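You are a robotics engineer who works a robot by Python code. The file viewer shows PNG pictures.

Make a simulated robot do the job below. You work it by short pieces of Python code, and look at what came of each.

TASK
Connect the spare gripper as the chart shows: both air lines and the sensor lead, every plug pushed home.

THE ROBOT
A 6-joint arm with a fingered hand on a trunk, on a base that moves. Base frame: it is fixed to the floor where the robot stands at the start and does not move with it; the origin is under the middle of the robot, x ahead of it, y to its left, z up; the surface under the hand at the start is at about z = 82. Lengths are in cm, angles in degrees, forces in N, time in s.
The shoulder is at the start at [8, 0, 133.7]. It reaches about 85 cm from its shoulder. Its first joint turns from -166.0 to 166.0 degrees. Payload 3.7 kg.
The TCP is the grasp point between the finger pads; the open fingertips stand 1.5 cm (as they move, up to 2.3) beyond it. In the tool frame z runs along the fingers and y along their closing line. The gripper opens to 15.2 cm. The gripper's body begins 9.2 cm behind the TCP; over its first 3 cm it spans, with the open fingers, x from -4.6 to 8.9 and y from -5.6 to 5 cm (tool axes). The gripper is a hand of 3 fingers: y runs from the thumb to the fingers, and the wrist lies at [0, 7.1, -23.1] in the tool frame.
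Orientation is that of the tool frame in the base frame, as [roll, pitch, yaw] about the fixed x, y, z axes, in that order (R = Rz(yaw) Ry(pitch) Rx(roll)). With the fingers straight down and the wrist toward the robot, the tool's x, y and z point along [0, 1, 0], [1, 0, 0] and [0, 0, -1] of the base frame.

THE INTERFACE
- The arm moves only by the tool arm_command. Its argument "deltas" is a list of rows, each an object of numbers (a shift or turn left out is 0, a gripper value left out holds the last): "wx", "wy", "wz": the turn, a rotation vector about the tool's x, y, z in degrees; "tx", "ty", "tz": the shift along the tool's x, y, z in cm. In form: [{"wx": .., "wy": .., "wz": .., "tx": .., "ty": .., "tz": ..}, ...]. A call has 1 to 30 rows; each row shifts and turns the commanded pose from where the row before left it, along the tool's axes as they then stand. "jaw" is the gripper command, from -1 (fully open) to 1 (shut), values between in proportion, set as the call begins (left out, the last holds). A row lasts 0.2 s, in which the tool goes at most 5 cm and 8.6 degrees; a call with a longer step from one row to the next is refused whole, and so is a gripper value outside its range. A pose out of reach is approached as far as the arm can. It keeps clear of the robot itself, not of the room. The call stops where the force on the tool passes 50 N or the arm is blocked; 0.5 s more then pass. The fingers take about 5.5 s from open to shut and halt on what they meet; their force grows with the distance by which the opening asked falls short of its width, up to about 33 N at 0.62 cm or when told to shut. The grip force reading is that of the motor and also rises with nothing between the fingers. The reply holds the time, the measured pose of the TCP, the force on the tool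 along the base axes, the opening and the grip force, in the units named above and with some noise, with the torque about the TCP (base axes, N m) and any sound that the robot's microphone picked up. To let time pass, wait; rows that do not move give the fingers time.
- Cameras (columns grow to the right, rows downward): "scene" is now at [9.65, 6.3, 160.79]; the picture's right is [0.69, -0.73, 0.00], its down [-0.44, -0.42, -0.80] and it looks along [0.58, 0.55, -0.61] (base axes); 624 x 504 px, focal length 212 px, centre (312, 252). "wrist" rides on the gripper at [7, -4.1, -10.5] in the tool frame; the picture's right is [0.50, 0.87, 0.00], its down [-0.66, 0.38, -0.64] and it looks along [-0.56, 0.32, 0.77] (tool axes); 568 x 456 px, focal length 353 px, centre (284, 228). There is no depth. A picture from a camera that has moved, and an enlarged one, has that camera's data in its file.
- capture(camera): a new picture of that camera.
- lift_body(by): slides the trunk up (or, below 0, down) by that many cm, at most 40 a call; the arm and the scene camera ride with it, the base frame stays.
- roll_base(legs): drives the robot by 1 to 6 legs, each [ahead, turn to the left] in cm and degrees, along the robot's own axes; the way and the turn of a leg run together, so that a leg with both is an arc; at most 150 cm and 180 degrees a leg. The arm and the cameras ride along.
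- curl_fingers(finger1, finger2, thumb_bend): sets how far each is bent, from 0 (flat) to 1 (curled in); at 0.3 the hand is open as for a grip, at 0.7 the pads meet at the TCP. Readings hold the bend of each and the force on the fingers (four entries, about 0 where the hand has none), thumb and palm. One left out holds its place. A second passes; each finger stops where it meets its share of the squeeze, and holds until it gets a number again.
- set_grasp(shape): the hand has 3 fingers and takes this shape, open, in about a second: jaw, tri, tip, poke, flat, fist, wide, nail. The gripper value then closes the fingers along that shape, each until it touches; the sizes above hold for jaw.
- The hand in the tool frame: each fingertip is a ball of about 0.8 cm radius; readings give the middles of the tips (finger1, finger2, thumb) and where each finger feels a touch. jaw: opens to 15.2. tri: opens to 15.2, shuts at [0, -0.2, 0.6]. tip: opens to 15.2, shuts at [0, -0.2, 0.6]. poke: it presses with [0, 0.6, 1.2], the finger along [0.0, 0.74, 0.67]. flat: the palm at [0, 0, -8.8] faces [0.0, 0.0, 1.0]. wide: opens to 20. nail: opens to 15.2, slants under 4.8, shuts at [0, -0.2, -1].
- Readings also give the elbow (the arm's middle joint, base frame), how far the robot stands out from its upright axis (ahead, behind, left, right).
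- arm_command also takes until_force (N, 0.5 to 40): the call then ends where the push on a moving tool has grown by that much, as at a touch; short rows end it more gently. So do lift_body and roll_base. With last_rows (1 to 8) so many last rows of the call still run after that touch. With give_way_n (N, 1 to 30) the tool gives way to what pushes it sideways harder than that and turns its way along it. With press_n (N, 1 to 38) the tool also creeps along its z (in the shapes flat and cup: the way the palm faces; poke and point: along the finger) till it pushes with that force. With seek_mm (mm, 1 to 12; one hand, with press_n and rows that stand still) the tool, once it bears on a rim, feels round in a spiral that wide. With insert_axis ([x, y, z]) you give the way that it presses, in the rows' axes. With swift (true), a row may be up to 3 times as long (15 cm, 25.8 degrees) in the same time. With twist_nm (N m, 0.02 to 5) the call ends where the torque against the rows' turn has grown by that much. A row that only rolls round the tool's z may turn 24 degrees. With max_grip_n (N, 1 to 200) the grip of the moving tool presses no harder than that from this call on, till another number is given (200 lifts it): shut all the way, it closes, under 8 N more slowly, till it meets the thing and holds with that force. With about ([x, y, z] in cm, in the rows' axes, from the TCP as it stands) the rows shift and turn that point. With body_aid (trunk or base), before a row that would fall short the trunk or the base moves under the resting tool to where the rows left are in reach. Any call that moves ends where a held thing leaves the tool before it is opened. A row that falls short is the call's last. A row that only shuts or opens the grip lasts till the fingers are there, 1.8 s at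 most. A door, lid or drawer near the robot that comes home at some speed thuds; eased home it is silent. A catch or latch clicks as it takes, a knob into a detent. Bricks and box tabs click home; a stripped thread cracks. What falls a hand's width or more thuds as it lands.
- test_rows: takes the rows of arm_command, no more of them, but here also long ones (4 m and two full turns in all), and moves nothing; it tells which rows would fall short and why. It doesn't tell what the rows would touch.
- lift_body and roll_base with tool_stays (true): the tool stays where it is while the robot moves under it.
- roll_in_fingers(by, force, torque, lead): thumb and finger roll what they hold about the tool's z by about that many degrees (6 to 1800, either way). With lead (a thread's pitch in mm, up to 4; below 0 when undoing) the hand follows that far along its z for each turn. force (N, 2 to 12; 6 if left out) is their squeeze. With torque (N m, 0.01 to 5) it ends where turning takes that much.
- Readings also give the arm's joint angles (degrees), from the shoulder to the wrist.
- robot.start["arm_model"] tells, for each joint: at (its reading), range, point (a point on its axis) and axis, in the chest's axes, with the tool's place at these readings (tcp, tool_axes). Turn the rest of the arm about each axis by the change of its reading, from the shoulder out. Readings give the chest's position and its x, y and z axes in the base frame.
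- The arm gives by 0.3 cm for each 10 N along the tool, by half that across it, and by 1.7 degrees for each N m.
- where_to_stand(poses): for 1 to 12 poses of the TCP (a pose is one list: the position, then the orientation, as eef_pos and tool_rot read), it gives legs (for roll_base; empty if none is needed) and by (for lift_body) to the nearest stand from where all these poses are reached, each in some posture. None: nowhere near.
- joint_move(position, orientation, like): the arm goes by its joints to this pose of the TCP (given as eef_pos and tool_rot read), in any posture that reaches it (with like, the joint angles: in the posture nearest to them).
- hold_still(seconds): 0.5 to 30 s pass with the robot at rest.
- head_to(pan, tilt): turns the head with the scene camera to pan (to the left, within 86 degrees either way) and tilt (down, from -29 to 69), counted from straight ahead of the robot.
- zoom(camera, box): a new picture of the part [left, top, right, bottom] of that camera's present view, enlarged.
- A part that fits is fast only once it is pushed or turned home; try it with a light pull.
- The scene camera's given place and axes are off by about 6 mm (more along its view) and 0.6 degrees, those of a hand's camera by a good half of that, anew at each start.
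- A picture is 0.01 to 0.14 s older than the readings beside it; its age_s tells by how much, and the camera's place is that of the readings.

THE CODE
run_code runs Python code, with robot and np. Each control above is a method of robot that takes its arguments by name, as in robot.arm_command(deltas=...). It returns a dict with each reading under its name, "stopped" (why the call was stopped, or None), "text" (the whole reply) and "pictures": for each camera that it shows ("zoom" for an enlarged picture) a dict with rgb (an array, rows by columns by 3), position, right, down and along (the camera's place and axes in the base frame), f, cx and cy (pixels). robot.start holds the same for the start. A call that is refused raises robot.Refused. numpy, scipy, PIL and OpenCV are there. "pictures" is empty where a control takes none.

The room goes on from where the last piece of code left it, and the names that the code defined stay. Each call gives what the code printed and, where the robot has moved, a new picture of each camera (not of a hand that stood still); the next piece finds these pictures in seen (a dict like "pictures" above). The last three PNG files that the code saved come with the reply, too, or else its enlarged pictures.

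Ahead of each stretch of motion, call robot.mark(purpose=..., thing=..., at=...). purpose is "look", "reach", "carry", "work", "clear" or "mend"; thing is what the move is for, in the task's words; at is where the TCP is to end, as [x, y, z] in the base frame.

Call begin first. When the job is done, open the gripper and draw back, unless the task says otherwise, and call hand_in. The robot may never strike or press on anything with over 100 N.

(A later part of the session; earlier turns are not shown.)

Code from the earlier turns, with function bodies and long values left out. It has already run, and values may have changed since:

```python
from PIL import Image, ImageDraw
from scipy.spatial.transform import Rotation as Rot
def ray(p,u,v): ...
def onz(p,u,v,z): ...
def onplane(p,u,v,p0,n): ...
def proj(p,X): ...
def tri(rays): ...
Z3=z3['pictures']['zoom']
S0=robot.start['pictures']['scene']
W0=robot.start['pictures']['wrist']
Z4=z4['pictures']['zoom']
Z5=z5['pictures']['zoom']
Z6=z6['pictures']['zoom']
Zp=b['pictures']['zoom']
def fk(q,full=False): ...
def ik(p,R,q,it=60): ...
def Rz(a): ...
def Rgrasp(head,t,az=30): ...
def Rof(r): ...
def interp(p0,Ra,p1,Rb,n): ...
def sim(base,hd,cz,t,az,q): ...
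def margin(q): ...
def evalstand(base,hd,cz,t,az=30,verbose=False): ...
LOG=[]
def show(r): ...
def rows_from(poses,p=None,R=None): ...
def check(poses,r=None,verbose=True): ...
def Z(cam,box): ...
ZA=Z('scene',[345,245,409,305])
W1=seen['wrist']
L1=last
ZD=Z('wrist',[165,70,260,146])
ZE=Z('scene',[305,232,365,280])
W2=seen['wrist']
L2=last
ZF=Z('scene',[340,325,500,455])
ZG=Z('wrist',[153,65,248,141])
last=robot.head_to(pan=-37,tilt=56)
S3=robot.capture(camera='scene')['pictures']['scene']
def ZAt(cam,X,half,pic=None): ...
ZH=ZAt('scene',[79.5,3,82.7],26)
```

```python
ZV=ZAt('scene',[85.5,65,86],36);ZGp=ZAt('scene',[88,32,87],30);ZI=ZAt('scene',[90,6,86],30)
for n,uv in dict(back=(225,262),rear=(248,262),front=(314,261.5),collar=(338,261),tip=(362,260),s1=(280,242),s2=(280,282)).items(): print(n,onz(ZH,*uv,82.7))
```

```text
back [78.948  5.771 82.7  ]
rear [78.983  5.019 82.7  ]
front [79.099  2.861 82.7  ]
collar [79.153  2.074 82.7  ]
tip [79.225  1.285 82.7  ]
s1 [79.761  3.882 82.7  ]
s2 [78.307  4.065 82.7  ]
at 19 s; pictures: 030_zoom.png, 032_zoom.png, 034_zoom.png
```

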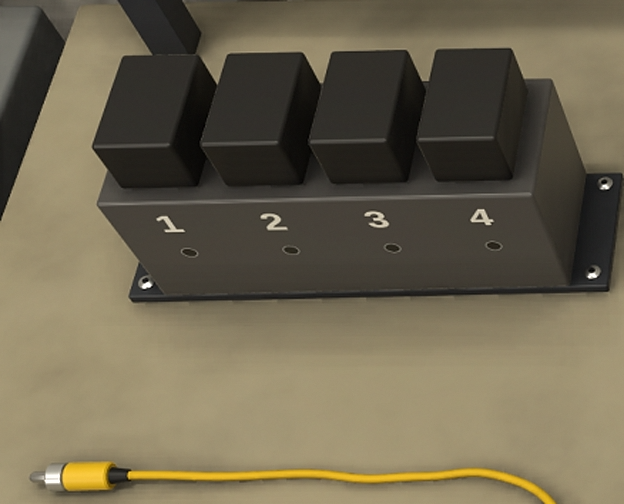

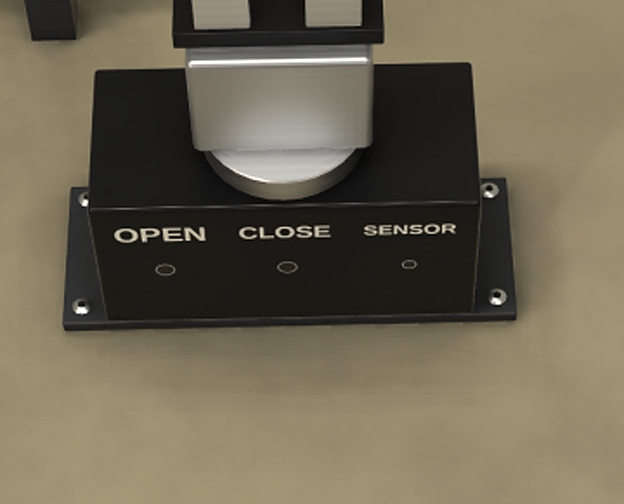

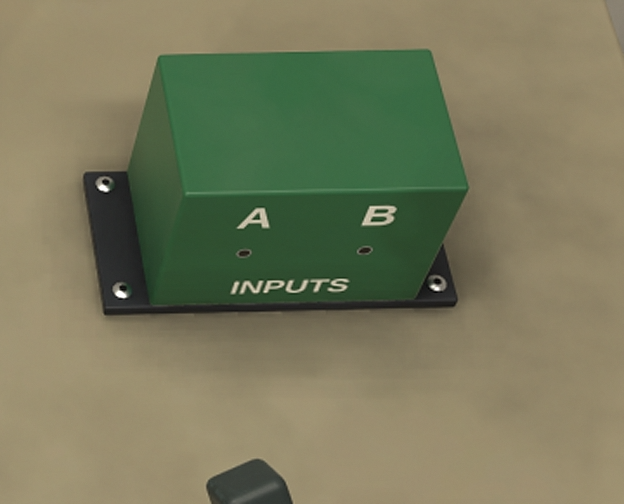

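```python
from scipy.optimize import least_squares
OBS=[]
def ob(cam,pic,**k):
    for n,uv in k.items(): OBS.append((cam,pic,n,np.array(uv,float)))
ob('scene',ZE,V1=(162,206),V2=(231,239),V3=(302.5,273),V4=(376.5,308))
ob('scene',ZF,V1=(385,90),V2=(420.5,141.5),V3=(460,197.5),V4=(504,259))
ob('scene',ZV,V1=(189.5,253),V2=(291,250.5),V3=(392.5,248),V4=(494,245.5))
ob('scene',ZA,OPEN=(275,263),CLOSE=(349,298),SENS=(427,335))
ob('scene',ZGp,OPEN=(165.5,270),CLOSE=(287.5,267.3),SENS=(409,264.5))
ob('scene',Z3,A=(373,380),B=(432.5,408.5),gt1=(352,330),gt2=(491,395))
ob('scene',ZI,A=(243.5,253.3),B=(365,250.5),gt1=(185,194),gt2=(467,188))
ob('wrist',Z6,A=(282,218),B=(195,271),gt1=(393,299),gt2=(177,408))
ob('scene',Z4,b1back=(338,143));ob('scene',ZH,b1back=(225,262));ob('wrist',Z5,b1back=(503,277),b2back=(124,168))
ob('scene',Zp,b2back=(194,192));ob('wrist',ZD,b2back=(137,373));ob('wrist',ZG,b2back=(140,375))
ob('scene',S0,tc=(466,436));ob('wrist',W0,tc=(134,361));ob('wrist',W1,tc=(389,123));ob('wrist',W2,tc=(385.5,118.5))
CAL={'scene':np.zeros(6),'wrist':np.zeros(6)}
def cor(cam,pic,c=None):
    c=CAL[cam] if c is None else c
    M=np.c_[pic['right'],pic['down'],pic['along']];M2=M@Rot.from_rotvec(np.radians(c[3:])).as_matrix()
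    d=dict(pic);d.update(position=np.array(pic['position'])+M@c[:3],right=M2[:,0],down=M2[:,1],along=M2[:,2]);return d
EXTRA=[]
def bundle():
    names=sorted({o[2] for o in OBS})
    X0=[tri([ray(o[1],*o[3]) for o in OBS if o[2]==n])[0] for n in names]
    def res(x):
        cal={'scene':x[:6],'wrist':x[6:12]};X=dict(zip(names,x[12:].reshape(-1,3)))
        r=[x[:6]/np.array([.4,.4,.6,.4,.4,.4]),x[6:12]/np.array([.22,.22,.33,.22,.22,.22])]
        for cam,pic,n,uv in OBS:
            p=cor(cam,pic,cal[cam]);dist=np.linalg.norm(X[n]-p['position'])
            sig=np.sqrt(1+(pic['f']*0.04/dist)**2+(pic['f']*0.001)**2)
            r.append((proj(p,X[n])-uv)/sig)
        for f in EXTRA: r.append(np.atleast_1d(f(cal,X)))
        return np.concatenate(r)
    s=least_squares(res,np.r_[CAL['scene'],CAL['wrist'],np.ravel(X0)])
    CAL['scene']=s.x[:6];CAL['wrist']=s.x[6:12]
    sd=np.sqrt(np.diag(np.linalg.inv(s.jac.T@s.jac)))
    print(CAL,'sd',sd[:12],'rms',np.sqrt(np.mean(s.fun**2)),'max',np.abs(s.fun).max())
    return dict(zip(names,s.x[12:].reshape(-1,3))),dict(zip(names,sd[12:].reshape(-1,3)))
X,SD=bundle()
for n in X: print(n,X[n],SD[n])
for a_,b_ in [('V1','V4'),('OPEN','SENS'),('A','B'),('V1','B')]:
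    d=X[b_]-X[a_];print(a_,b_,np.degrees(np.arctan2(d[0],-d[1])),np.linalg.norm(d))
```

```text
{'scene': array([-0.215, -0.233, -0.775,  0.539,  0.081, -0.163]), 'wrist': array([ 0.058, -0.086,  0.467,  0.054, -0.121, -0.019])} sd [0.213 0.287 0.206 0.194 0.118 0.117 0.125 0.117 0.244 0.169 0.167 0.177] rms 0.41912851648069405 max 1.4159488311797872
A [90.662  8.626 86.603] [0.231 0.158 0.26 ]
B [90.982  3.847 86.666] [0.227 0.164 0.262]
CLOSE [88.667 33.195 86.72 ] [0.387 0.169 0.531]
OPEN [88.339 37.979 86.673] [0.402 0.182 0.56 ]
SENS [89.075 28.417 86.669] [0.374 0.161 0.506]
V1 [85.902 71.34  86.574] [0.463 0.338 0.691]
V2 [86.171 66.456 86.677] [0.441 0.285 0.662]
V3 [86.525 61.654 86.696] [0.419 0.238 0.633]
V4 [86.931 56.901 86.667] [0.396 0.198 0.603]
b1back [80.005  5.503 82.823] [0.178 0.146 0.241]
b2back [63.938  4.515 82.877] [0.073 0.107 0.206]
gt1 [90.536 11.68  90.597] [0.226 0.155 0.252]
gt2 [91.328  0.901 90.599] [0.219 0.166 0.258]
tc [ 52.319 -14.517  82.141] [0.119 0.197 0.244]
V1 V4 4.074346306104766 14.475805888016925
OPEN SENS 4.397130791181245 9.589931473796167
A B 3.833706299262925 4.789988539244503
V1 B 4.304440734803142 67.68326258334864
at 19 s; pictures: none, as the robot has not moved
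```

```python
HD=4.3;TILT=48
def hv(h): return np.array([np.cos(np.radians(h)),np.sin(np.radians(h)),0])
UP=np.array([0,0,1.])
def go(poses,**k):
    global last
    last=robot.arm_command(deltas=rows_from(poses),**k);LOG.append(last);return last
def cur(): return np.array(last['eef_pos'],float),Rof(last)
def tips(r=None):
    r=r or last
    return np.array(r['eef_pos'])+np.array(r['fingertips'])@Rof(r).T
PIN=np.array([-0.72,-0.42,1.0])
R=Rgrasp(-86.4,TILT)
g=X['b1back']+1.48*hv(-86.4)
pt=g+UP*4.0-R@PIN
robot.mark(purpose='reach',thing='blue air line plug',at=[float(x) for x in g-R@PIN])
poses=interp(*cur(),pt,R,20)
print(check(poses,verbose=False))
go(poses,jaw=0.63);show(last);print(tips())
WA=ZAt('wrist',g+hv(-86.4)*0.5+UP*1.5,130);SA=ZAt('scene',g+UP*3,26)
```

```text
[ 58.496  14.149   0.     93.54   -7.079 -66.987 112.979]
time 23.5
eef_pos [80.19, 4.23, 88.31]
tool_rot [150.8, -40.1, -45.2]
wrist_force [-1.0, 0.5, -0.4]
moment [0.01, 0.01, -0.01]
width 2.8
gripper_force 0.0
bend [0.63, 0.63, 0.63]
finger forces [0.0, 0.0, 0.1, 0.1, 0.1, 0.1]
fingertips [[1.86, 1.07, 0.6], [-1.92, 1.09, 0.64], [-0.01, -2.21, 0.63]]
joint angles [58.3, 14.2, 0.0, 94.2, -7.1, -67.6, 112.7]
chest position [31.19, 25.56, 133.76]
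robot x, y, heading [31.03, 25.64, 39.7]
stopped None
>> joints allow a turn about the tool's z of: [40.0, -90.0]
[[80.323  2.355 89.507]
 [78.271  4.369 87.053]
 [82.074  4.634 87.058]]
at 23 s; pictures: scene, wrist, 037_zoom.png, 039_zoom.png
```

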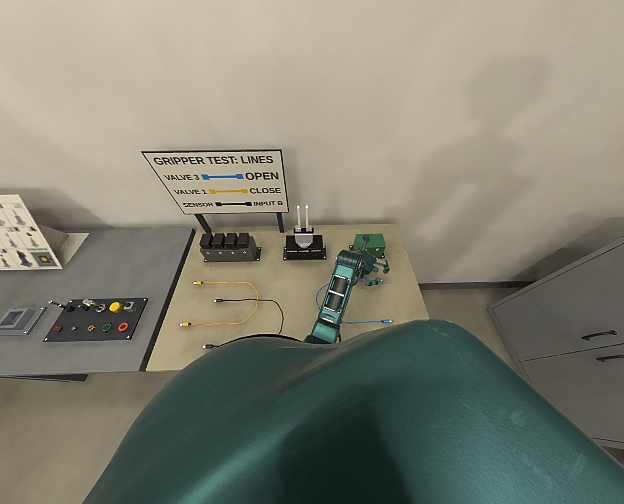

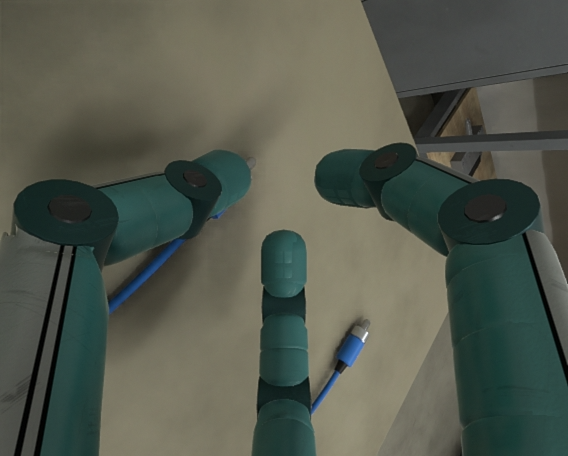

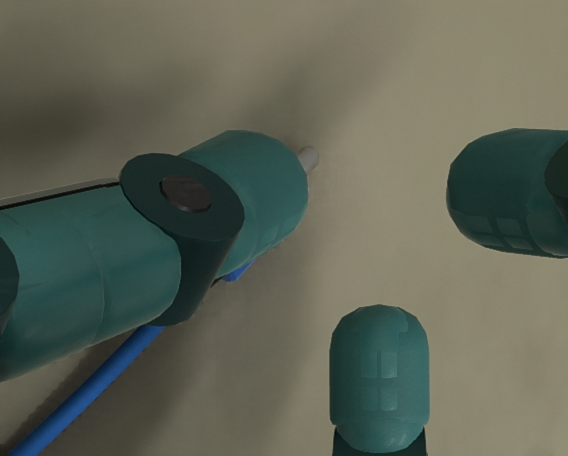

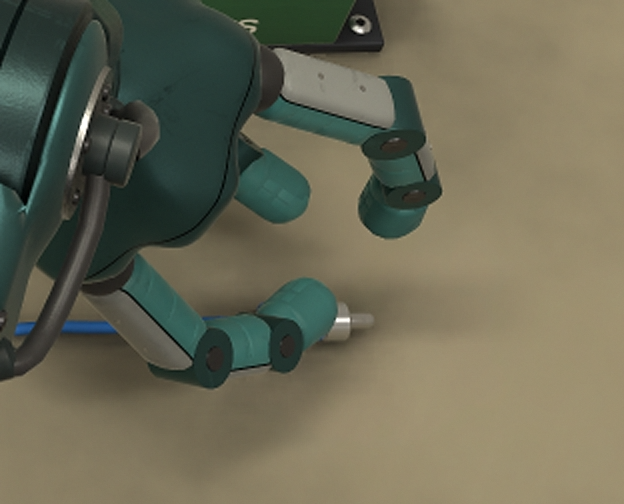

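```python
W3=seen['wrist'];L3=last
def intool(pic,r=None,cam='wrist'):
    r=r or last;p=cor(cam,pic);R=Rof(r);d=dict(p)
    d.update(position=R.T@(p['position']-np.array(r['eef_pos'])),right=R.T@p['right'],down=R.T@p['down'],along=R.T@p['along']);return d
wt=intool(W3);print(wt['position'])
print('thumb dip',onplane(wt,194,176,[0.87,0,0],[1,0,0]),'pip',onplane(wt,68,208,[0.95,0,0],[1,0,0]))
def circ(d,p,Xc,r,col):
    o=p['position'];a=(Xc-o)/np.linalg.norm(Xc-o);e1=np.cross(a,[0.3,0.2,1]);e1/=np.linalg.norm(e1);e2=np.cross(a,e1)
    d.line([tuple(proj(p,Xc+r*(np.cos(t)*e1+np.sin(t)*e2))) for t in np.linspace(0,2*np.pi,40)],fill=col)
def ring(d,p,Xc,a,r,col):
    e1=np.cross(a,[0,0,1.]);e1/=np.linalg.norm(e1);e2=np.cross(a,e1)
    d.line([tuple(proj(p,Xc+r*(np.cos(t)*e1+np.sin(t)*e2))) for t in np.linspace(0,2*np.pi,40)],fill=col)
AIR=[(0,0.24),(0.8,0.65),(2.9,0.65),(3.65,0.62),(4.3,0.25),(4.5,0.1)]
def overlay(cam,pic,name,plug=None,prof=AIR,holes=(),tp=True):
    p=cor(cam,pic);im=Image.fromarray(np.array(pic['rgb']).astype('uint8'));d=ImageDraw.Draw(im)
    if tp:
        for t in tips(): circ(d,p,t,0.8,(255,0,0))
    if plug is not None:
        for s,r in prof: ring(d,p,plug[0]+s*plug[1],plug[1],r,(255,255,0))
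    for h in holes: ring(d,p,h,hv(HD),0.35,(255,0,255))
    im.save(name)
overlay('wrist',WA,'o1.png',(X['b1back'],hv(-86.4)));overlay('scene',SA,'o2.png',(X['b1back'],hv(-86.4)))
overlay('wrist',ZG,'o3.png',(X['b2back'],hv(-85.7)),tp=False)
```

```text
[  6.91   -3.952 -10.21 ]
thumb dip [ 0.87  -3.53  -1.365] pip [ 0.95  -5.641 -4.425]
at 23 s; pictures: o1.png, o2.png, o3.png
```

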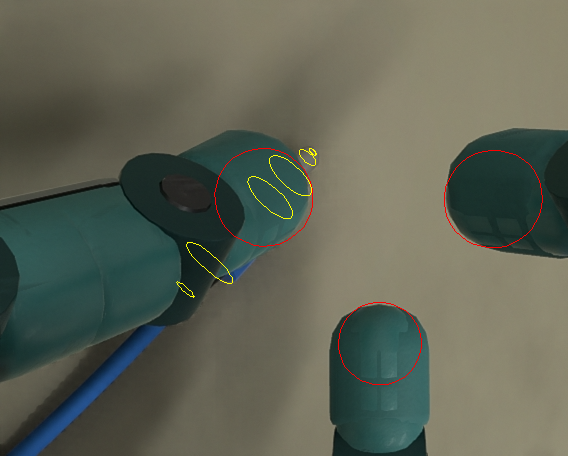

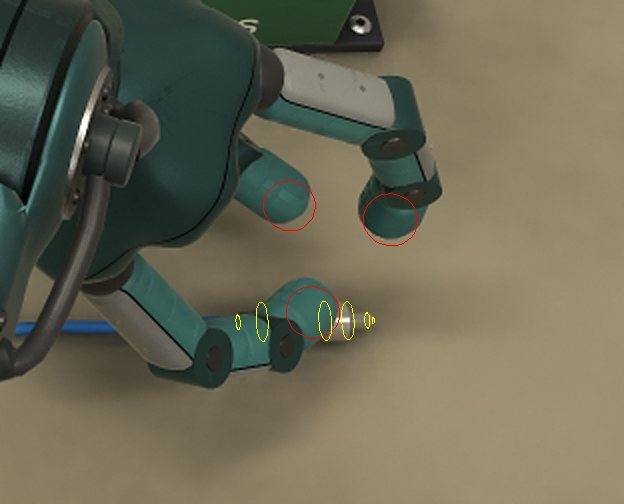

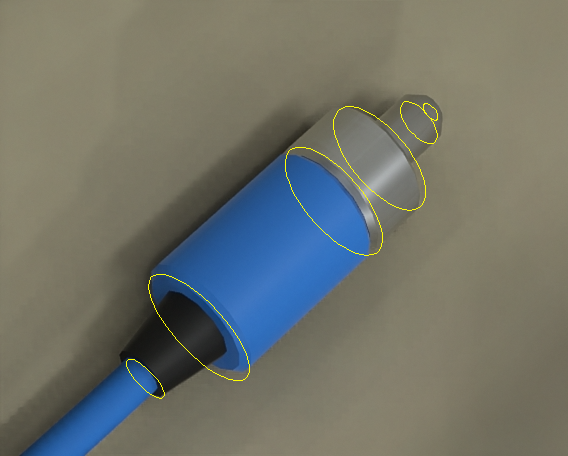

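```python
TILT=55;PIN=np.array([-0.745,-0.43,0.6])
R=Rgrasp(-86.4,TILT)
g=X['b1back']+1.5*hv(-86.4);g[2]=83.75
pt=g-R@PIN
poses=interp(*cur(),pt+UP*1.0,R,4)+interp(pt+UP*1.0,R,pt,R,3)
go(poses,until_force=4);show(last);print(tips())
WA=ZAt('wrist',g+hv(-86.4)*0.7,90);SA=ZAt('scene',g,20)
AIR=[(0,0.24),(0.85,0.61),(2.85,0.61),(3.62,0.58),(4.35,0.25),(4.55,0.1)]
overlay('wrist',WA,'o1.png',(X['b1back'],hv(-86.4)),AIR);overlay('scene',SA,'o2.png',(X['b1back'],hv(-86.4)),AIR)
```

```text
time 25.4
eef_pos [79.96, 3.97, 84.74]
tool_rot [144.3, -45.2, -41.2]
wrist_force [-0.2, -0.7, 0.4]
moment [0.02, -0.03, -0.03]
width 2.8
gripper_force 0.0
bend [0.63, 0.63, 0.63]
finger forces [0.0, 0.0, 0.0, 0.0, 0.0, 0.0]
fingertips [[1.86, 1.07, 0.6], [-1.92, 1.09, 0.64], [-0.01, -2.21, 0.63]]
joint angles [55.8, 12.0, 0.0, 85.0, -16.4, -54.4, 117.5]
chest position [31.15, 25.58, 133.76]
robot x, y, heading [31.03, 25.64, 39.7]
stopped None
>> joints allow a turn about the tool's z of: [30.0, -150.0]
[[80.07   2.254 86.156]
 [78.051  3.968 83.46 ]
 [81.856  4.207 83.464]]
at 25 s; pictures: scene, wrist, o1.png, o2.png
```

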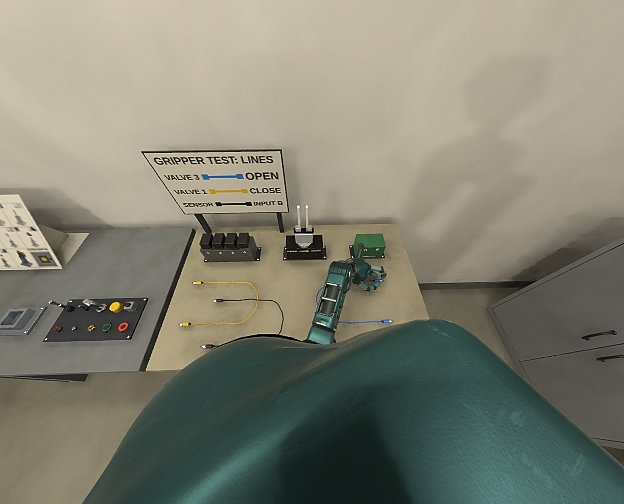

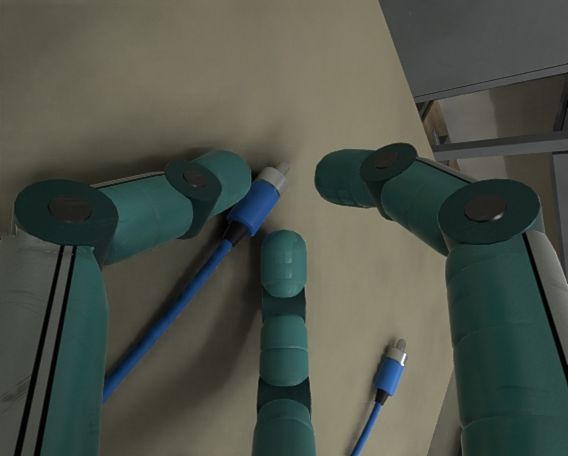

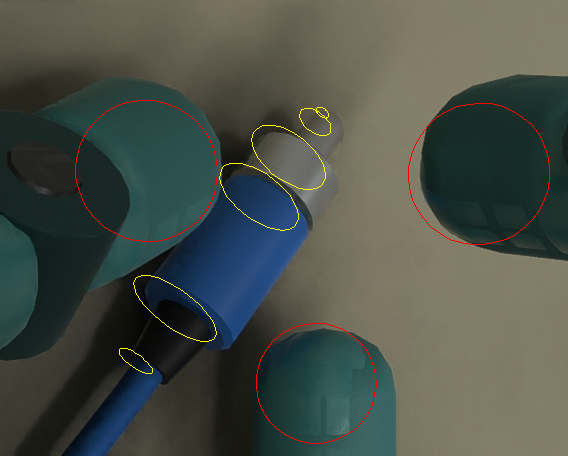

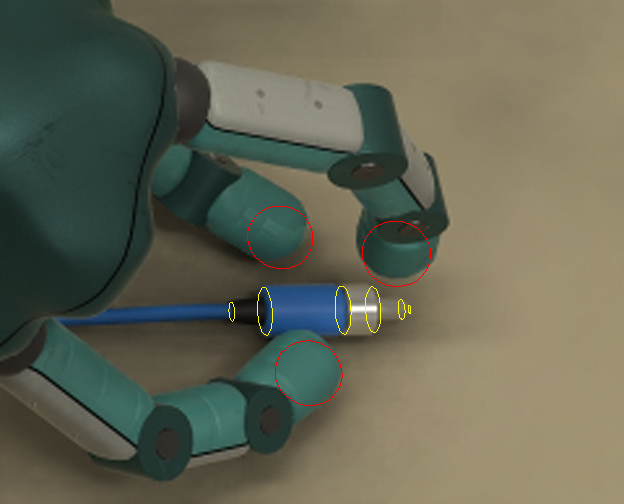

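```python
rs=[robot.capture(camera='wrist') for _ in range(4)]
print(rs[0].keys());print(rs[0]['text'])
for r in rs:
    p=r['pictures']['wrist'];print(p['position'],p['along'],r.get('eef_pos'))
for r,p in [(robot.start,W0),(L1,W1),(L2,W2),(L3,W3),(L3,L3['pictures'].get('wrist',W3)),(last,seen['wrist']),(last,WA)]:
    R=Rof(r);print(R.T@(p['position']-np.array(r['eef_pos'])),R.T@p['right'],R.T@p['down'],R.T@p['along'])
```

```text
dict_keys(['stopped', 'text', 'taken', 'pictures'])
taken
[86.56 10.7  94.19] [-0.529 -0.477 -0.702] None
[86.56 10.7  94.19] [-0.529 -0.477 -0.702] None
[86.56 10.7  94.19] [-0.529 -0.477 -0.702] None
[86.56 10.7  94.19] [-0.529 -0.477 -0.702] None
[  7.096  -4.011 -10.538] [ 0.501  0.866 -0.001] [-0.664  0.383 -0.643] [-0.556  0.323  0.766]
[  7.073  -3.975 -10.687] [ 0.5    0.866 -0.001] [-0.664  0.383 -0.642] [-0.556  0.321  0.767]
[  7.124  -4.082 -10.759] [ 0.499  0.867 -0.001] [-0.664  0.382 -0.643] [-0.556  0.321  0.766]
[  7.085  -4.118 -10.624] [0.499 0.867 0.   ] [-0.663  0.382 -0.643] [-0.558  0.321  0.765]
[  7.085  -4.118 -10.624] [0.499 0.867 0.   ] [-0.663  0.382 -0.643] [-0.558  0.321  0.765]
[  7.081  -3.978 -10.592] [0.5   0.866 0.001] [-0.663  0.383 -0.643] [-0.557  0.32   0.766]
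[  7.081  -3.978 -10.592] [0.5   0.866 0.001] [-0.663  0.383 -0.643] [-0.557  0.32   0.766]
at 25 s; pictures: none, as the robot has not moved
```

```python
import cv2
from scipy import ndimage as ndi
WB1=WA;SB1=SA;WB2=ZAt('wrist',X['b2back']+hv(-86)*2,47)
def mask_of(pic,col,near=None):
    a=np.array(pic['rgb']).astype(float);r,g_,b_=a[...,0],a[...,1],a[...,2]
    if col=='blue': m=((b_-r)/(b_+r+10)>0.17)
    elif col=='yellow': m=((r-b_)/(r+b_+10)>0.42)
    lab,n=ndi.label(ndi.binary_opening(m,iterations=1))
    if near is not None:
        idx=ndi.distance_transform_edt(lab==0,return_distances=False,return_indices=True)
        v,u=int(near[1]),int(near[0]);k=lab[idx[0][v,u],idx[1][v,u]]
    return lab==k
TH=np.linspace(0,2*np.pi,24,endpoint=False);DIRS=np.c_[np.cos(TH),np.sin(TH)]
def support(m):
    v,u=np.nonzero(m);return (np.c_[u+.5,v+.5]@DIRS.T).max(0)+0.3
def axis(h,pit): return hv(h)*np.cos(np.radians(pit))+UP*np.sin(np.radians(pit))
TT=np.linspace(0,2*np.pi,48,endpoint=False)
def projN(p,Xs):
    d=Xs-p['position'];z=d@p['along'];return np.c_[p['cx']+p['f']*(d@p['right'])/z,p['cy']+p['f']*(d@p['down'])/z]
def rings(c,a,prof):
    e1=np.cross(a,UP);e1/=np.linalg.norm(e1);e2=np.cross(a,e1)
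    return np.vstack([c+s*a+r*(np.outer(np.cos(TT),e1)+np.outer(np.sin(TT),e2)) for s,r in prof])
def bodyprof(r,L): return [(-L/2,r-0.08),(-L/2+.08,r),(L/2-.08,r),(L/2,r-.08)]
c1=X['b1back']+1.85*hv(-86.4);c2=X['b2back']+1.85*hv(-85.7)
SIL=[]
for cam,pic,i in [('wrist',WB1,0),('wrist',Z5,0),('scene',ZH,0),('scene',Z4,0),('wrist',WB2,1),('wrist',ZD,1),('wrist',ZG,1),('wrist',Z5,1),('scene',Zp,1)]:
    m=mask_of(pic,'blue',proj(cor(cam,pic),[c1,c2][i]));SIL.append((cam,pic,i,support(m)));print(m.sum())
names=sorted({o[2] for o in OBS})
def res(x):
    cal={'scene':x[:6],'wrist':x[6:12]};r_,L=x[12:14];pl=x[14:22].reshape(2,4);XX=dict(zip(names,x[22:].reshape(-1,3)))
    r=[x[:6]/np.array([.4,.4,.6,.4,.4,.4]),x[6:12]/np.array([.22,.22,.33,.22,.22,.22]),[(pl[0,2]-pl[1,2])/0.02]]
    for cam,pic,n,uv in OBS:
        p=cor(cam,pic,cal[cam]);dist=np.linalg.norm(XX[n]-p['position'])
        r.append((proj(p,XX[n])-uv)/np.sqrt(1+(pic['f']*0.04/dist)**2+(pic['f']*0.001)**2))
    for cam,pic,i,h in SIL:
        p=cor(cam,pic,cal[cam]);dist=np.linalg.norm(pl[i,:3]-p['position'])
        hm=(projN(p,rings(pl[i,:3],hv(pl[i,3]),bodyprof(r_,L)))@DIRS.T).max(0)
        r.append((hm-h)/(2*np.sqrt(1+(pic['f']*0.02/dist)**2)))
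    return np.concatenate(r)
s=least_squares(res,np.r_[CAL['scene'],CAL['wrist'],0.61,2.0,c1,-86.4,c2,-85.7,np.ravel([X[n] for n in names])])
sd=np.sqrt(np.diag(np.linalg.inv(s.jac.T@s.jac)))
print(s.x[:22]);print(sd[:22]);print(np.sqrt((s.fun[-216:].reshape(9,24)**2).mean(1)))
CAL['scene']=s.x[:6];CAL['wrist']=s.x[6:12];X=dict(zip(names,s.x[22:].reshape(-1,3)));PL=s.x[14:22].reshape(2,4);RB,LB=s.x[12:14]
for n in X: print(n,X[n])
CAMT=np.array([7.09,-4.03,-10.64])
def tcp_cam(pic,r=None): return np.array(pic['position'])-Rof(r or last)@CAMT
print(tcp_cam(WA),last['eef_pos']);last['eef_pos']=list(tcp_cam(WA));print(tips())
AIR=[(-1.85,0.24),(-0.92,RB),(0.92,RB),(1.77,0.58),(2.5,0.25),(2.7,0.1)]
overlay('wrist',WA,'o1.png',(PL[0,:3],hv(PL[0,3])),AIR);overlay('scene',SA,'o2.png',(PL[0,:3],hv(PL[0,3])),AIR);overlay('wrist',ZG,'o3.png',(PL[1,:3],hv(PL[1,3])),AIR,tp=False)
```

```text
44129
1620
2465
936
25031
24490
26088
1693
6296
[ -3.931  -1.48   -5.051   2.644   0.698  -2.824   0.989  -1.874  -3.484
  -4.84    1.206  -1.593   0.73    2.067  83.501   5.658  87.519 -85.523
  65.506   4.04   87.617 -85.307]
[0.14  0.174 0.116 0.124 0.077 0.1   0.068 0.078 0.147 0.12  0.113 0.063
 0.007 0.015 0.075 0.094 0.148 1.017 0.047 0.073 0.146 0.597]
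[13.303  4.913  1.555  2.193  2.411  4.209  3.785  3.756  2.053]
A [94.097 10.895 91.477]
B [94.383  6.018 91.977]
CLOSE [89.573 35.967 93.044]
OPEN [88.704 40.659 93.349]
SENS [90.513 31.213 92.669]
V1 [82.641 71.286 96.029]
V2 [83.112 66.703 96.061]
V3 [83.625 62.141 96.057]
V4 [84.159 57.588 96.034]
b1back [82.913  7.283 87.511]
b2back [65.42   5.795 87.577]
gt1 [93.967 14.185 95.33 ]
gt2 [94.663  3.15  96.293]
tc [ 53.649 -12.397  87.043]
[79.913  3.917 84.728] [79.96, 3.97, 84.74]
[[80.023  2.201 86.144]
 [78.004  3.916 83.447]
 [81.81   4.154 83.451]]
at 25 s; pictures: o1.png, o2.png, o3.png
```

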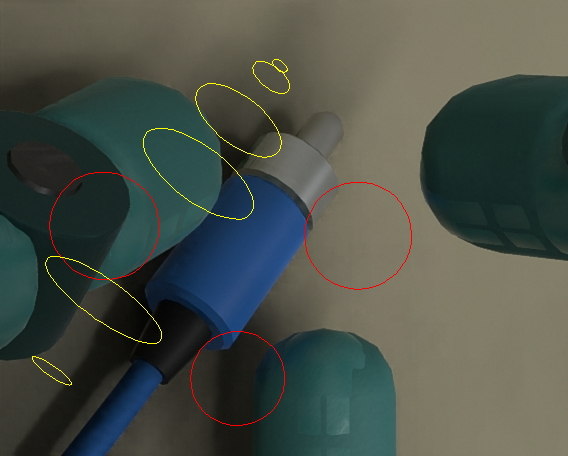

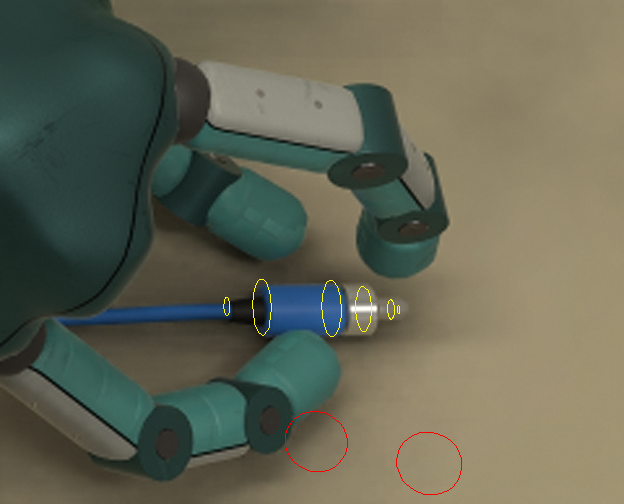

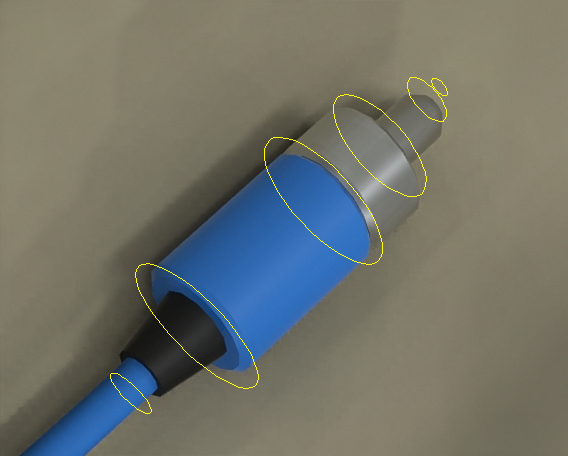

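```python
def mask_of(pic,col,near):
    a=ndi.gaussian_filter(np.array(pic['rgb']).astype(float),(0.7,0.7,0));r,g_,b_=a[...,0],a[...,1],a[...,2]
    if col=='blue': m=((b_-g_)/(b_+g_+10)>0.085)&((b_-r)/(b_+r+10)>0.2)
    elif col=='yellow': m=((r-b_)/(r+b_+10)>0.40)
    lab,n=ndi.label(ndi.binary_opening(m,iterations=2))
    idx=ndi.distance_transform_edt(lab==0,return_distances=False,return_indices=True)
    v,u=int(near[1]),int(near[0]);k=lab[idx[0][v,u],idx[1][v,u]]
    return lab==k
CAL={'scene':np.zeros(6),'wrist':np.zeros(6)};X,SD=bundle()
SIL=[]
for cam,pic,i in [('wrist',WB1,0),('wrist',Z5,0),('scene',ZH,0),('scene',Z4,0),('wrist',WB2,1),('wrist',ZD,1),('wrist',ZG,1),('wrist',Z5,1),('scene',Zp,1)]:
    m=mask_of(pic,'blue',proj(cor(cam,pic),[c1,c2][i]));SIL.append((cam,pic,i,support(m)));print(m.sum())
s=least_squares(res,np.r_[CAL['scene'],CAL['wrist'],0.61,2.0,c1,-86.4,c2,-85.7,np.ravel([X[n] for n in names])])
sd=np.sqrt(np.diag(np.linalg.inv(s.jac.T@s.jac)))
print(s.x[:22]);print(sd[:22]);print(np.sqrt((s.fun[-216:].reshape(9,24)**2).mean(1)))
CAL['scene']=s.x[:6];CAL['wrist']=s.x[6:12];X=dict(zip(names,s.x[22:].reshape(-1,3)));PL=s.x[14:22].reshape(2,4);RB,LB=s.x[12:14]
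for n in X: print(n,X[n])
AIR=[(-1.85,0.24),(-0.95,RB),(0.95,RB),(1.77,0.58),(2.5,0.25),(2.7,0.1)]
overlay('wrist',WA,'o1.png',(PL[0,:3],hv(PL[0,3])),AIR);overlay('scene',SA,'o2.png',(PL[0,:3],hv(PL[0,3])),AIR);overlay('wrist',ZG,'o3.png',(PL[1,:3],hv(PL[1,3])),AIR,tp=False)
```

```text
{'scene': array([-0.215, -0.233, -0.775,  0.539,  0.081, -0.163]), 'wrist': array([ 0.058, -0.086,  0.467,  0.054, -0.121, -0.019])} sd [0.213 0.287 0.206 0.194 0.118 0.117 0.125 0.117 0.244 0.169 0.167 0.177] rms 0.41912851648069405 max 1.4159488311797872
15311
1602
2441
917
24834
24345
25913
1659
6236
[ -0.024  -0.021  -0.811   0.651   0.033  -0.124   0.028  -0.162   0.641
  -0.127  -0.072   0.347   0.639   1.987  79.987   3.659  82.929 -86.196
  63.999   2.637  82.913 -86.396]
[0.142 0.19  0.143 0.143 0.083 0.102 0.072 0.083 0.142 0.135 0.121 0.061
 0.007 0.016 0.076 0.088 0.142 1.025 0.044 0.069 0.14  0.593]
[0.315 0.333 0.259 0.296 0.224 1.02  1.055 0.511 0.256]
A [90.43   8.544 86.802]
B [90.742  3.783 86.863]
CLOSE [88.523 33.06  86.875]
OPEN [88.194 37.834 86.838]
SENS [88.932 28.294 86.815]
V1 [85.806 71.173 86.732]
V2 [86.096 66.317 86.798]
V3 [86.473 61.542 86.777]
V4 [86.903 56.813 86.707]
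b1back [79.867  5.439 82.957]
b2back [63.89   4.455 82.892]
gt1 [90.311 11.575 90.766]
gt2 [91.079  0.836 90.77 ]
tc [ 52.195 -14.447  82.138]
at 25 s; pictures: o1.png, o2.png, o3.png
```

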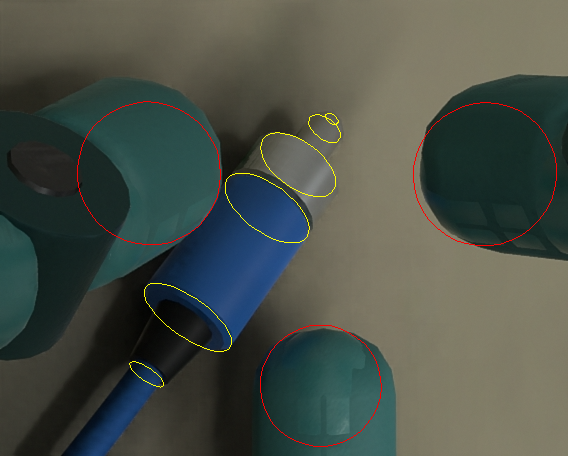

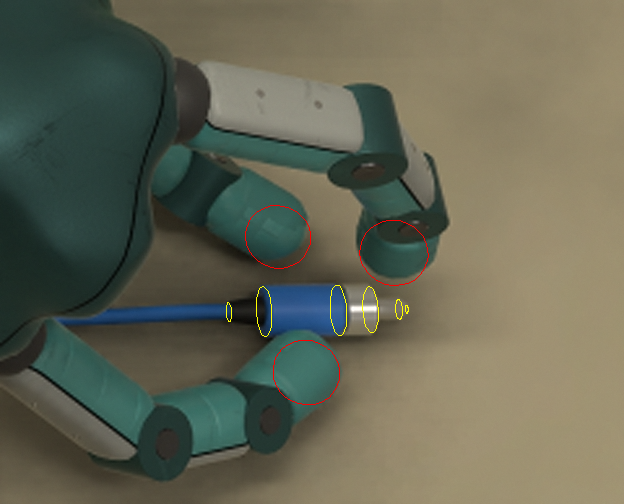

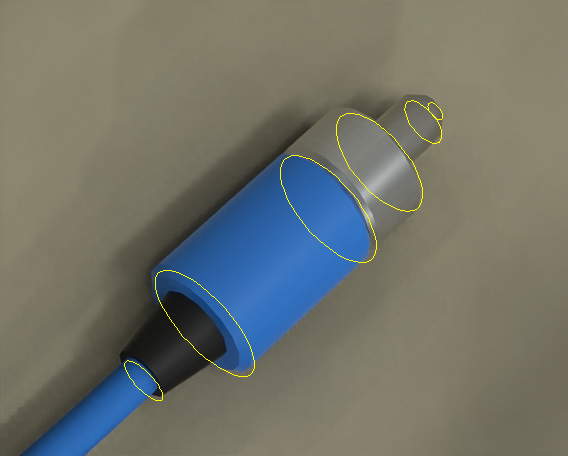

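```python
def jw(w): return float(1-2*w/15.17)
def go(poses,**k):
    global last
    last=robot.arm_command(deltas=rows_from(poses),**k);LOG.append(last);fix();return last
def fix():
    last['raw']=list(last['eef_pos'])
    pic=robot.capture(camera='wrist')['pictures']['wrist'];last['wpic']=pic
    last['eef_pos']=[round(float(x),3) for x in tcp_cam(pic)]
p,_=cur();R=Rgrasp(-86.3,TILT)
go(interp(p,R,p+np.array([0.05,0.1,-0.75]),R,6),jaw=jw(2.3),until_force=4);show(last);print(last['raw']);print(tips())
WA=ZAt('wrist',g+hv(-86.4)*0.7-UP*0.6,90)
```

```text
time 27.1
eef_pos [80.054, 4.065, 84.055]
tool_rot [144.4, -45.3, -41.1]
wrist_force [0.5, -0.2, 2.4]
moment [0.04, -0.01, 0.04]
width 2.36
gripper_force 0.1
bend [0.64, 0.64, 0.64]
finger forces [0.0, 0.8, 0.0, 0.1, 1.6, 0.0]
fingertips [[1.75, 0.98, 0.57], [-1.67, 1.03, 0.59], [0.05, -1.9, 0.61]]
joint angles [55.5, 12.0, 0.0, 83.5, -16.9, -52.9, 118.4]
chest position [31.14, 25.69, 133.92]
robot x, y, heading [31.03, 25.64, 39.7]
stopped None
>> touch: [-, [-2.46, 0.91, 1.08], [-0.53, -2.14, 1.5]]
>> joints allow a turn about the tool's z of: [30.0, -140.0]
[80.01, 4.02, 84.12]
[[80.182  2.455 85.374]
 [78.328  4.003 82.952]
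 [81.721  4.19  82.964]]
at 27 s; pictures: scene, wrist, 056_zoom.png
```

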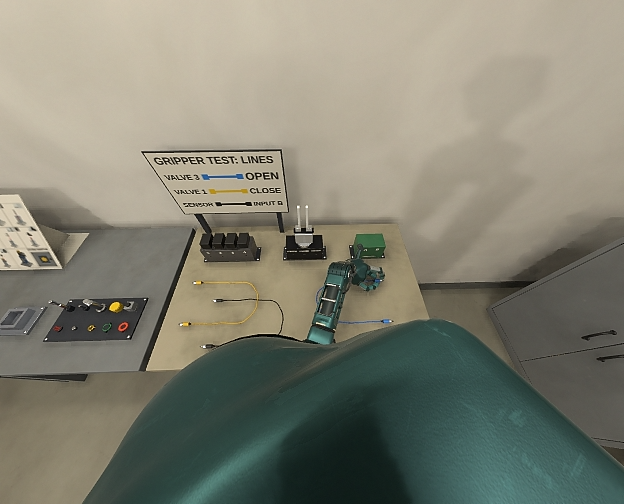

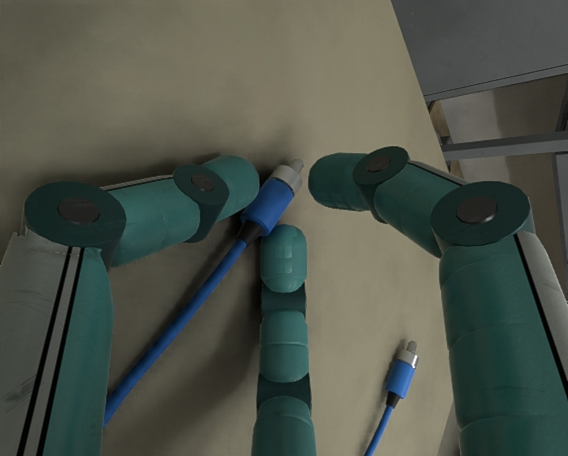

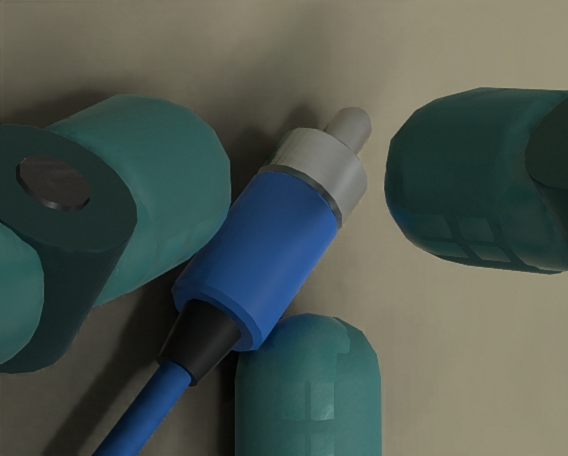

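```python
WB3=WA
p,_=cur()
go([(p-UP*0.15,R),(p-UP*0.27,R)]+[(p-UP*0.27,R)]*5,jaw=jw(0.3));show(last);print(last['raw']);print(tips())
WA=ZAt('wrist',g+hv(-86.4)*0.7-UP*0.6,90);SA=ZAt('scene',g,20)
```

```text
time 28.7
eef_pos [80.027, 4.041, 83.934]
tool_rot [144.3, -45.6, -41.0]
wrist_force [-0.5, 0.5, 5.3]
moment [-0.06, 0.0, -0.05]
width 1.27
gripper_force 33.1
bend [0.75, 0.69, 0.67]
finger forces [25.9, 26.2, 0.0, 0.0, 27.8, 0.0]
fingertips [[0.15, -0.1, -0.11], [-1.0, 0.59, 0.52], [-0.04, -1.04, 0.39]]
joint angles [55.5, 12.1, 0.0, 82.9, -17.2, -52.3, 118.6]
chest position [31.08, 25.74, 133.71]
robot x, y, heading [31.03, 25.64, 39.7]
stopped None
>> mean force: [-0.23, -0.02, 4.73]
>> touch: [[-0.22, -0.17, 0.6], [-0.94, 0.09, 0.71], [-0.31, -0.8, 0.48]]
>> joints allow a turn about the tool's z of: [30.0, -140.0]
[80.02, 4.06, 83.9]
[[80.185  4.096 84.063]
 [79.028  3.873 83.165]
 [80.909  4.092 83.259]]
at 29 s; pictures: scene, wrist, 061_zoom.png, 063_zoom.png
```

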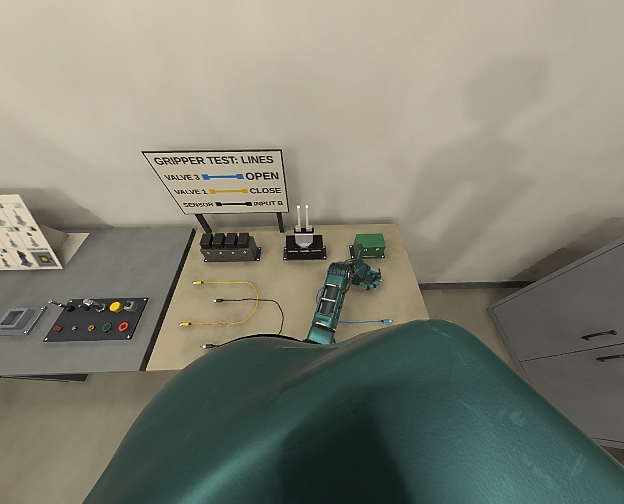

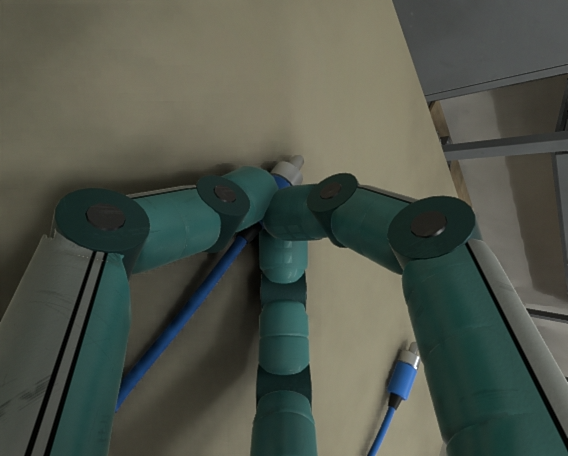

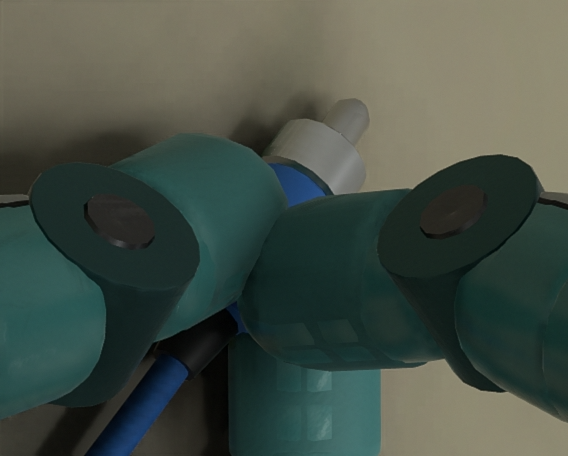

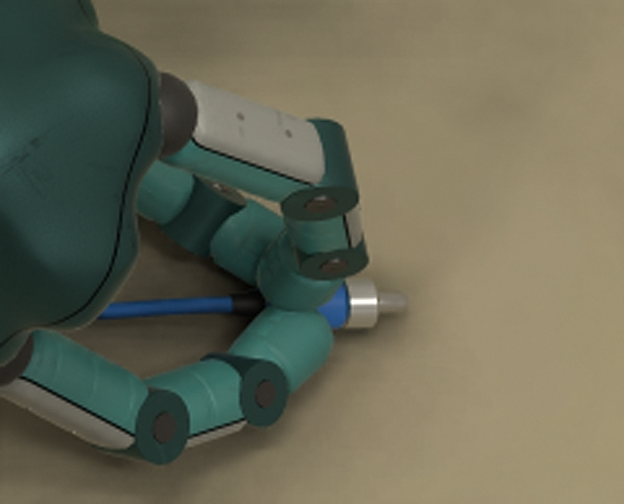

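```python
last=robot.curl_fingers(finger1=0.69);fix();show(last);print(tips())
WA=ZAt('wrist',g+hv(-86.4)*0.7-UP*0.6,90);SA=ZAt('scene',g,20)
```

```text
time 29.6
eef_pos [79.996, 4.099, 83.874]
tool_rot [144.5, -45.3, -41.3]
wrist_force [0.8, -0.2, 5.1]
moment [0.02, 0.0, 0.02]
width 0.48
gripper_force 32.9
bend [0.68, 0.69, 0.67]
finger forces [0.0, 34.0, 0.1, 0.0, 32.5, 0.0]
fingertips [[1.07, 0.59, 0.57], [-1.16, 0.65, 0.47], [-0.04, -1.02, 0.32]]
joint angles [55.5, 12.1, 0.0, 82.9, -17.0, -52.4, 118.5]
chest position [31.1, 25.73, 133.71]
robot x, y, heading [31.03, 25.64, 39.7]
stopped None
>> mean force: [-0.07, -0.05, 4.95]
>> touch: [-, [-0.96, 0.11, 0.65], [-0.41, -0.78, 0.48]]
[[80.091  2.936 84.549]
 [78.856  4.032 83.046]
 [80.856  4.202 83.246]]
at 30 s; pictures: scene, wrist, 068_zoom.png, 070_zoom.png
```

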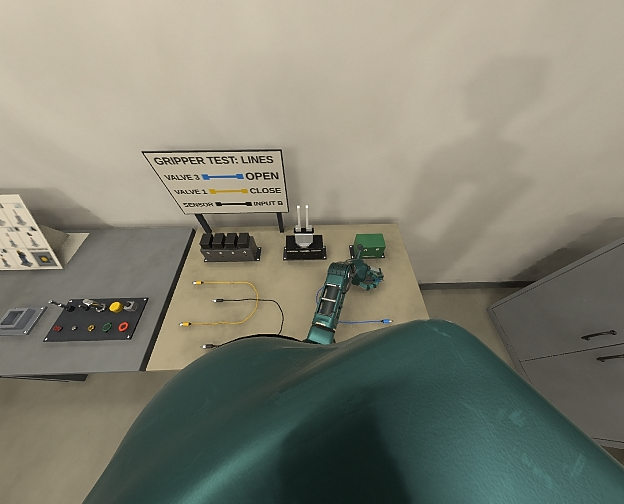

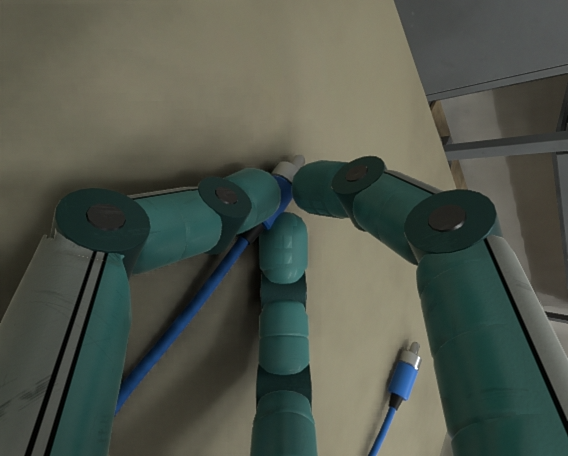

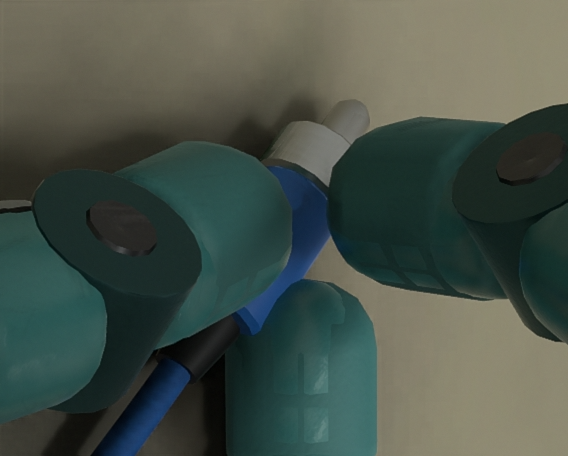

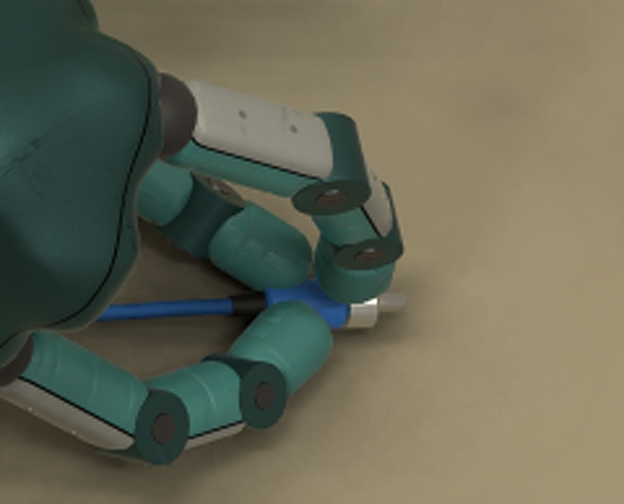

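```python
WB4=WA;LB4=last
PIN=np.array([-0.58,-0.2,0.42])
robot.mark(purpose='carry',thing='blue air line plug to OPEN',at=[float(x) for x in X['OPEN']-5*hv(HD)+UP*1.1])
p,R=cur()
go([(p+UP*z,R) for z in (0.4,1.0,1.8,2.8,3.8)]);show(last);print(tips())
BOX=[180,119,360,264]
print(WB4['cx'],WB4['cy'],WB4['f'])
WA=Z('wrist',BOX);print(WA['cx'],WA['cy'],WA['f']);SA=ZAt('scene',tips()[1:].mean(0),20)
```

```text
time 31.0
eef_pos [80.032, 3.955, 87.573]
tool_rot [144.5, -45.4, -41.1]
wrist_force [1.1, -0.2, 0.4]
moment [0.02, 0.0, 0.03]
width 0.25
gripper_force 31.6
bend [0.69, 0.69, 0.67]
finger forces [0.1, 31.3, 0.0, 0.1, 31.6, 0.0]
fingertips [[0.99, 0.6, 0.56], [-1.16, 0.65, 0.47], [0.01, -0.95, 0.27]]
joint angles [55.7, 12.2, 0.0, 90.9, -15.2, -60.1, 115.6]
chest position [31.14, 25.67, 133.77]
robot x, y, heading [31.03, 25.64, 39.7]
stopped None
>> touch: [-, [-1.17, 0.05, 1.04], [-0.4, -0.84, 0.88]]
>> joints allow a turn about the tool's z of: [40.0, -310.0]
[[80.079  2.835 88.202]
 [78.894  3.884 86.743]
 [80.857  4.054 87.038]]
302.9 330.2 1109.5
328.0 342.8 1109.5
at 31 s; pictures: scene, wrist, 074_zoom.png, 076_zoom.png
```

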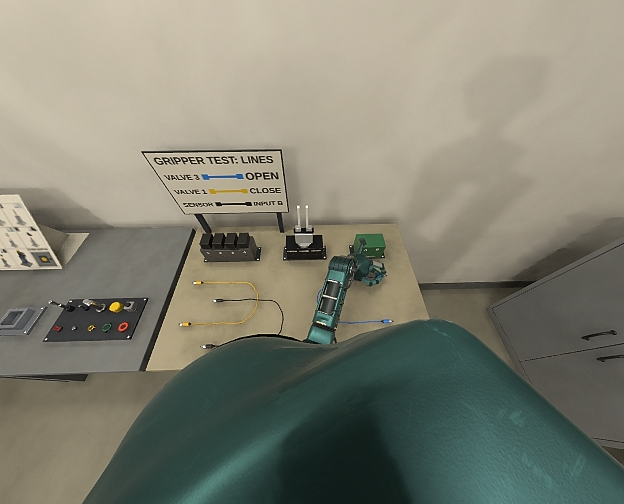

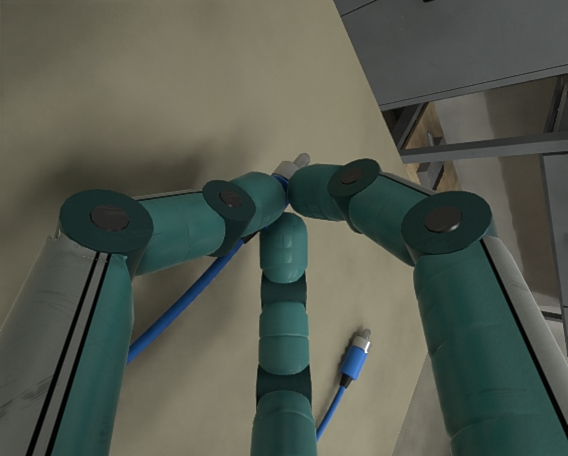

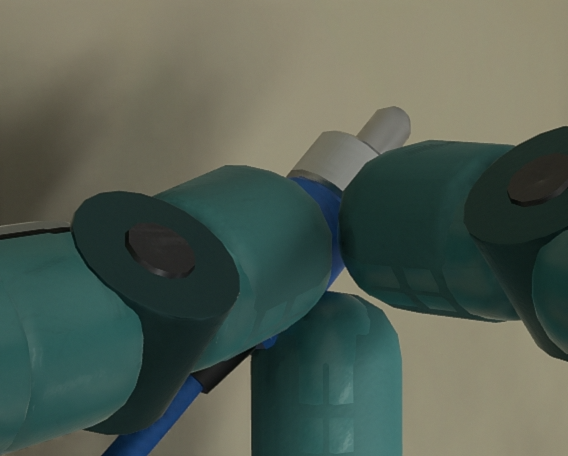

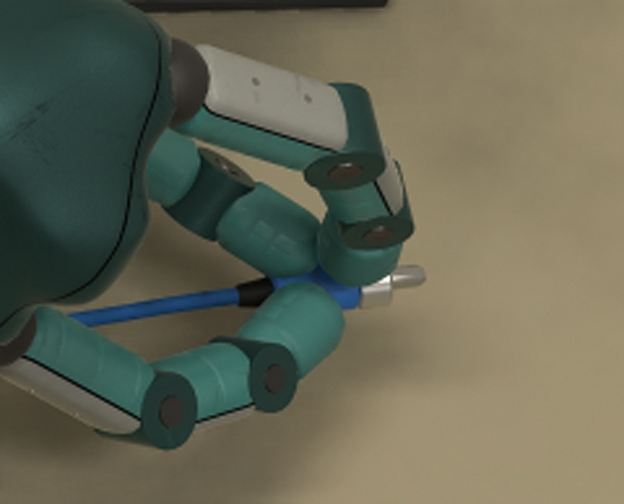

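```python
WA2=Z('wrist',BOX);SA2=ZAt('scene',tips()[1:].mean(0),20)
cw=cor('wrist',WA);cs=cor('scene',SA)
tip=tri([ray(cw,390,127),ray(cs,416,275)]);back=tri([ray(cw,197,384),ray(cs,240,297)])
print(tip,back);d=tip[0]-back[0];print(np.linalg.norm(d),np.degrees(np.arctan2(d[1],d[0])),np.degrees(np.arcsin(d[2]/np.linalg.norm(d))))
print(np.abs(np.array(WA2['rgb']).astype(float)-np.array(WA['rgb'])).mean())
```

```text
(array([80.346,  1.057, 86.886]), [np.float64(0.01678652810924057), np.float64(0.016786528109233787)]) (array([79.844,  5.263, 86.326]), [np.float64(0.008222639436929668), np.float64(0.008222639436934909)])
4.2730409914363765 -83.18336974418862 7.537648432418118
0.8597855407297587
at 31 s; pictures: 078_zoom.png, 080_zoom.png
```

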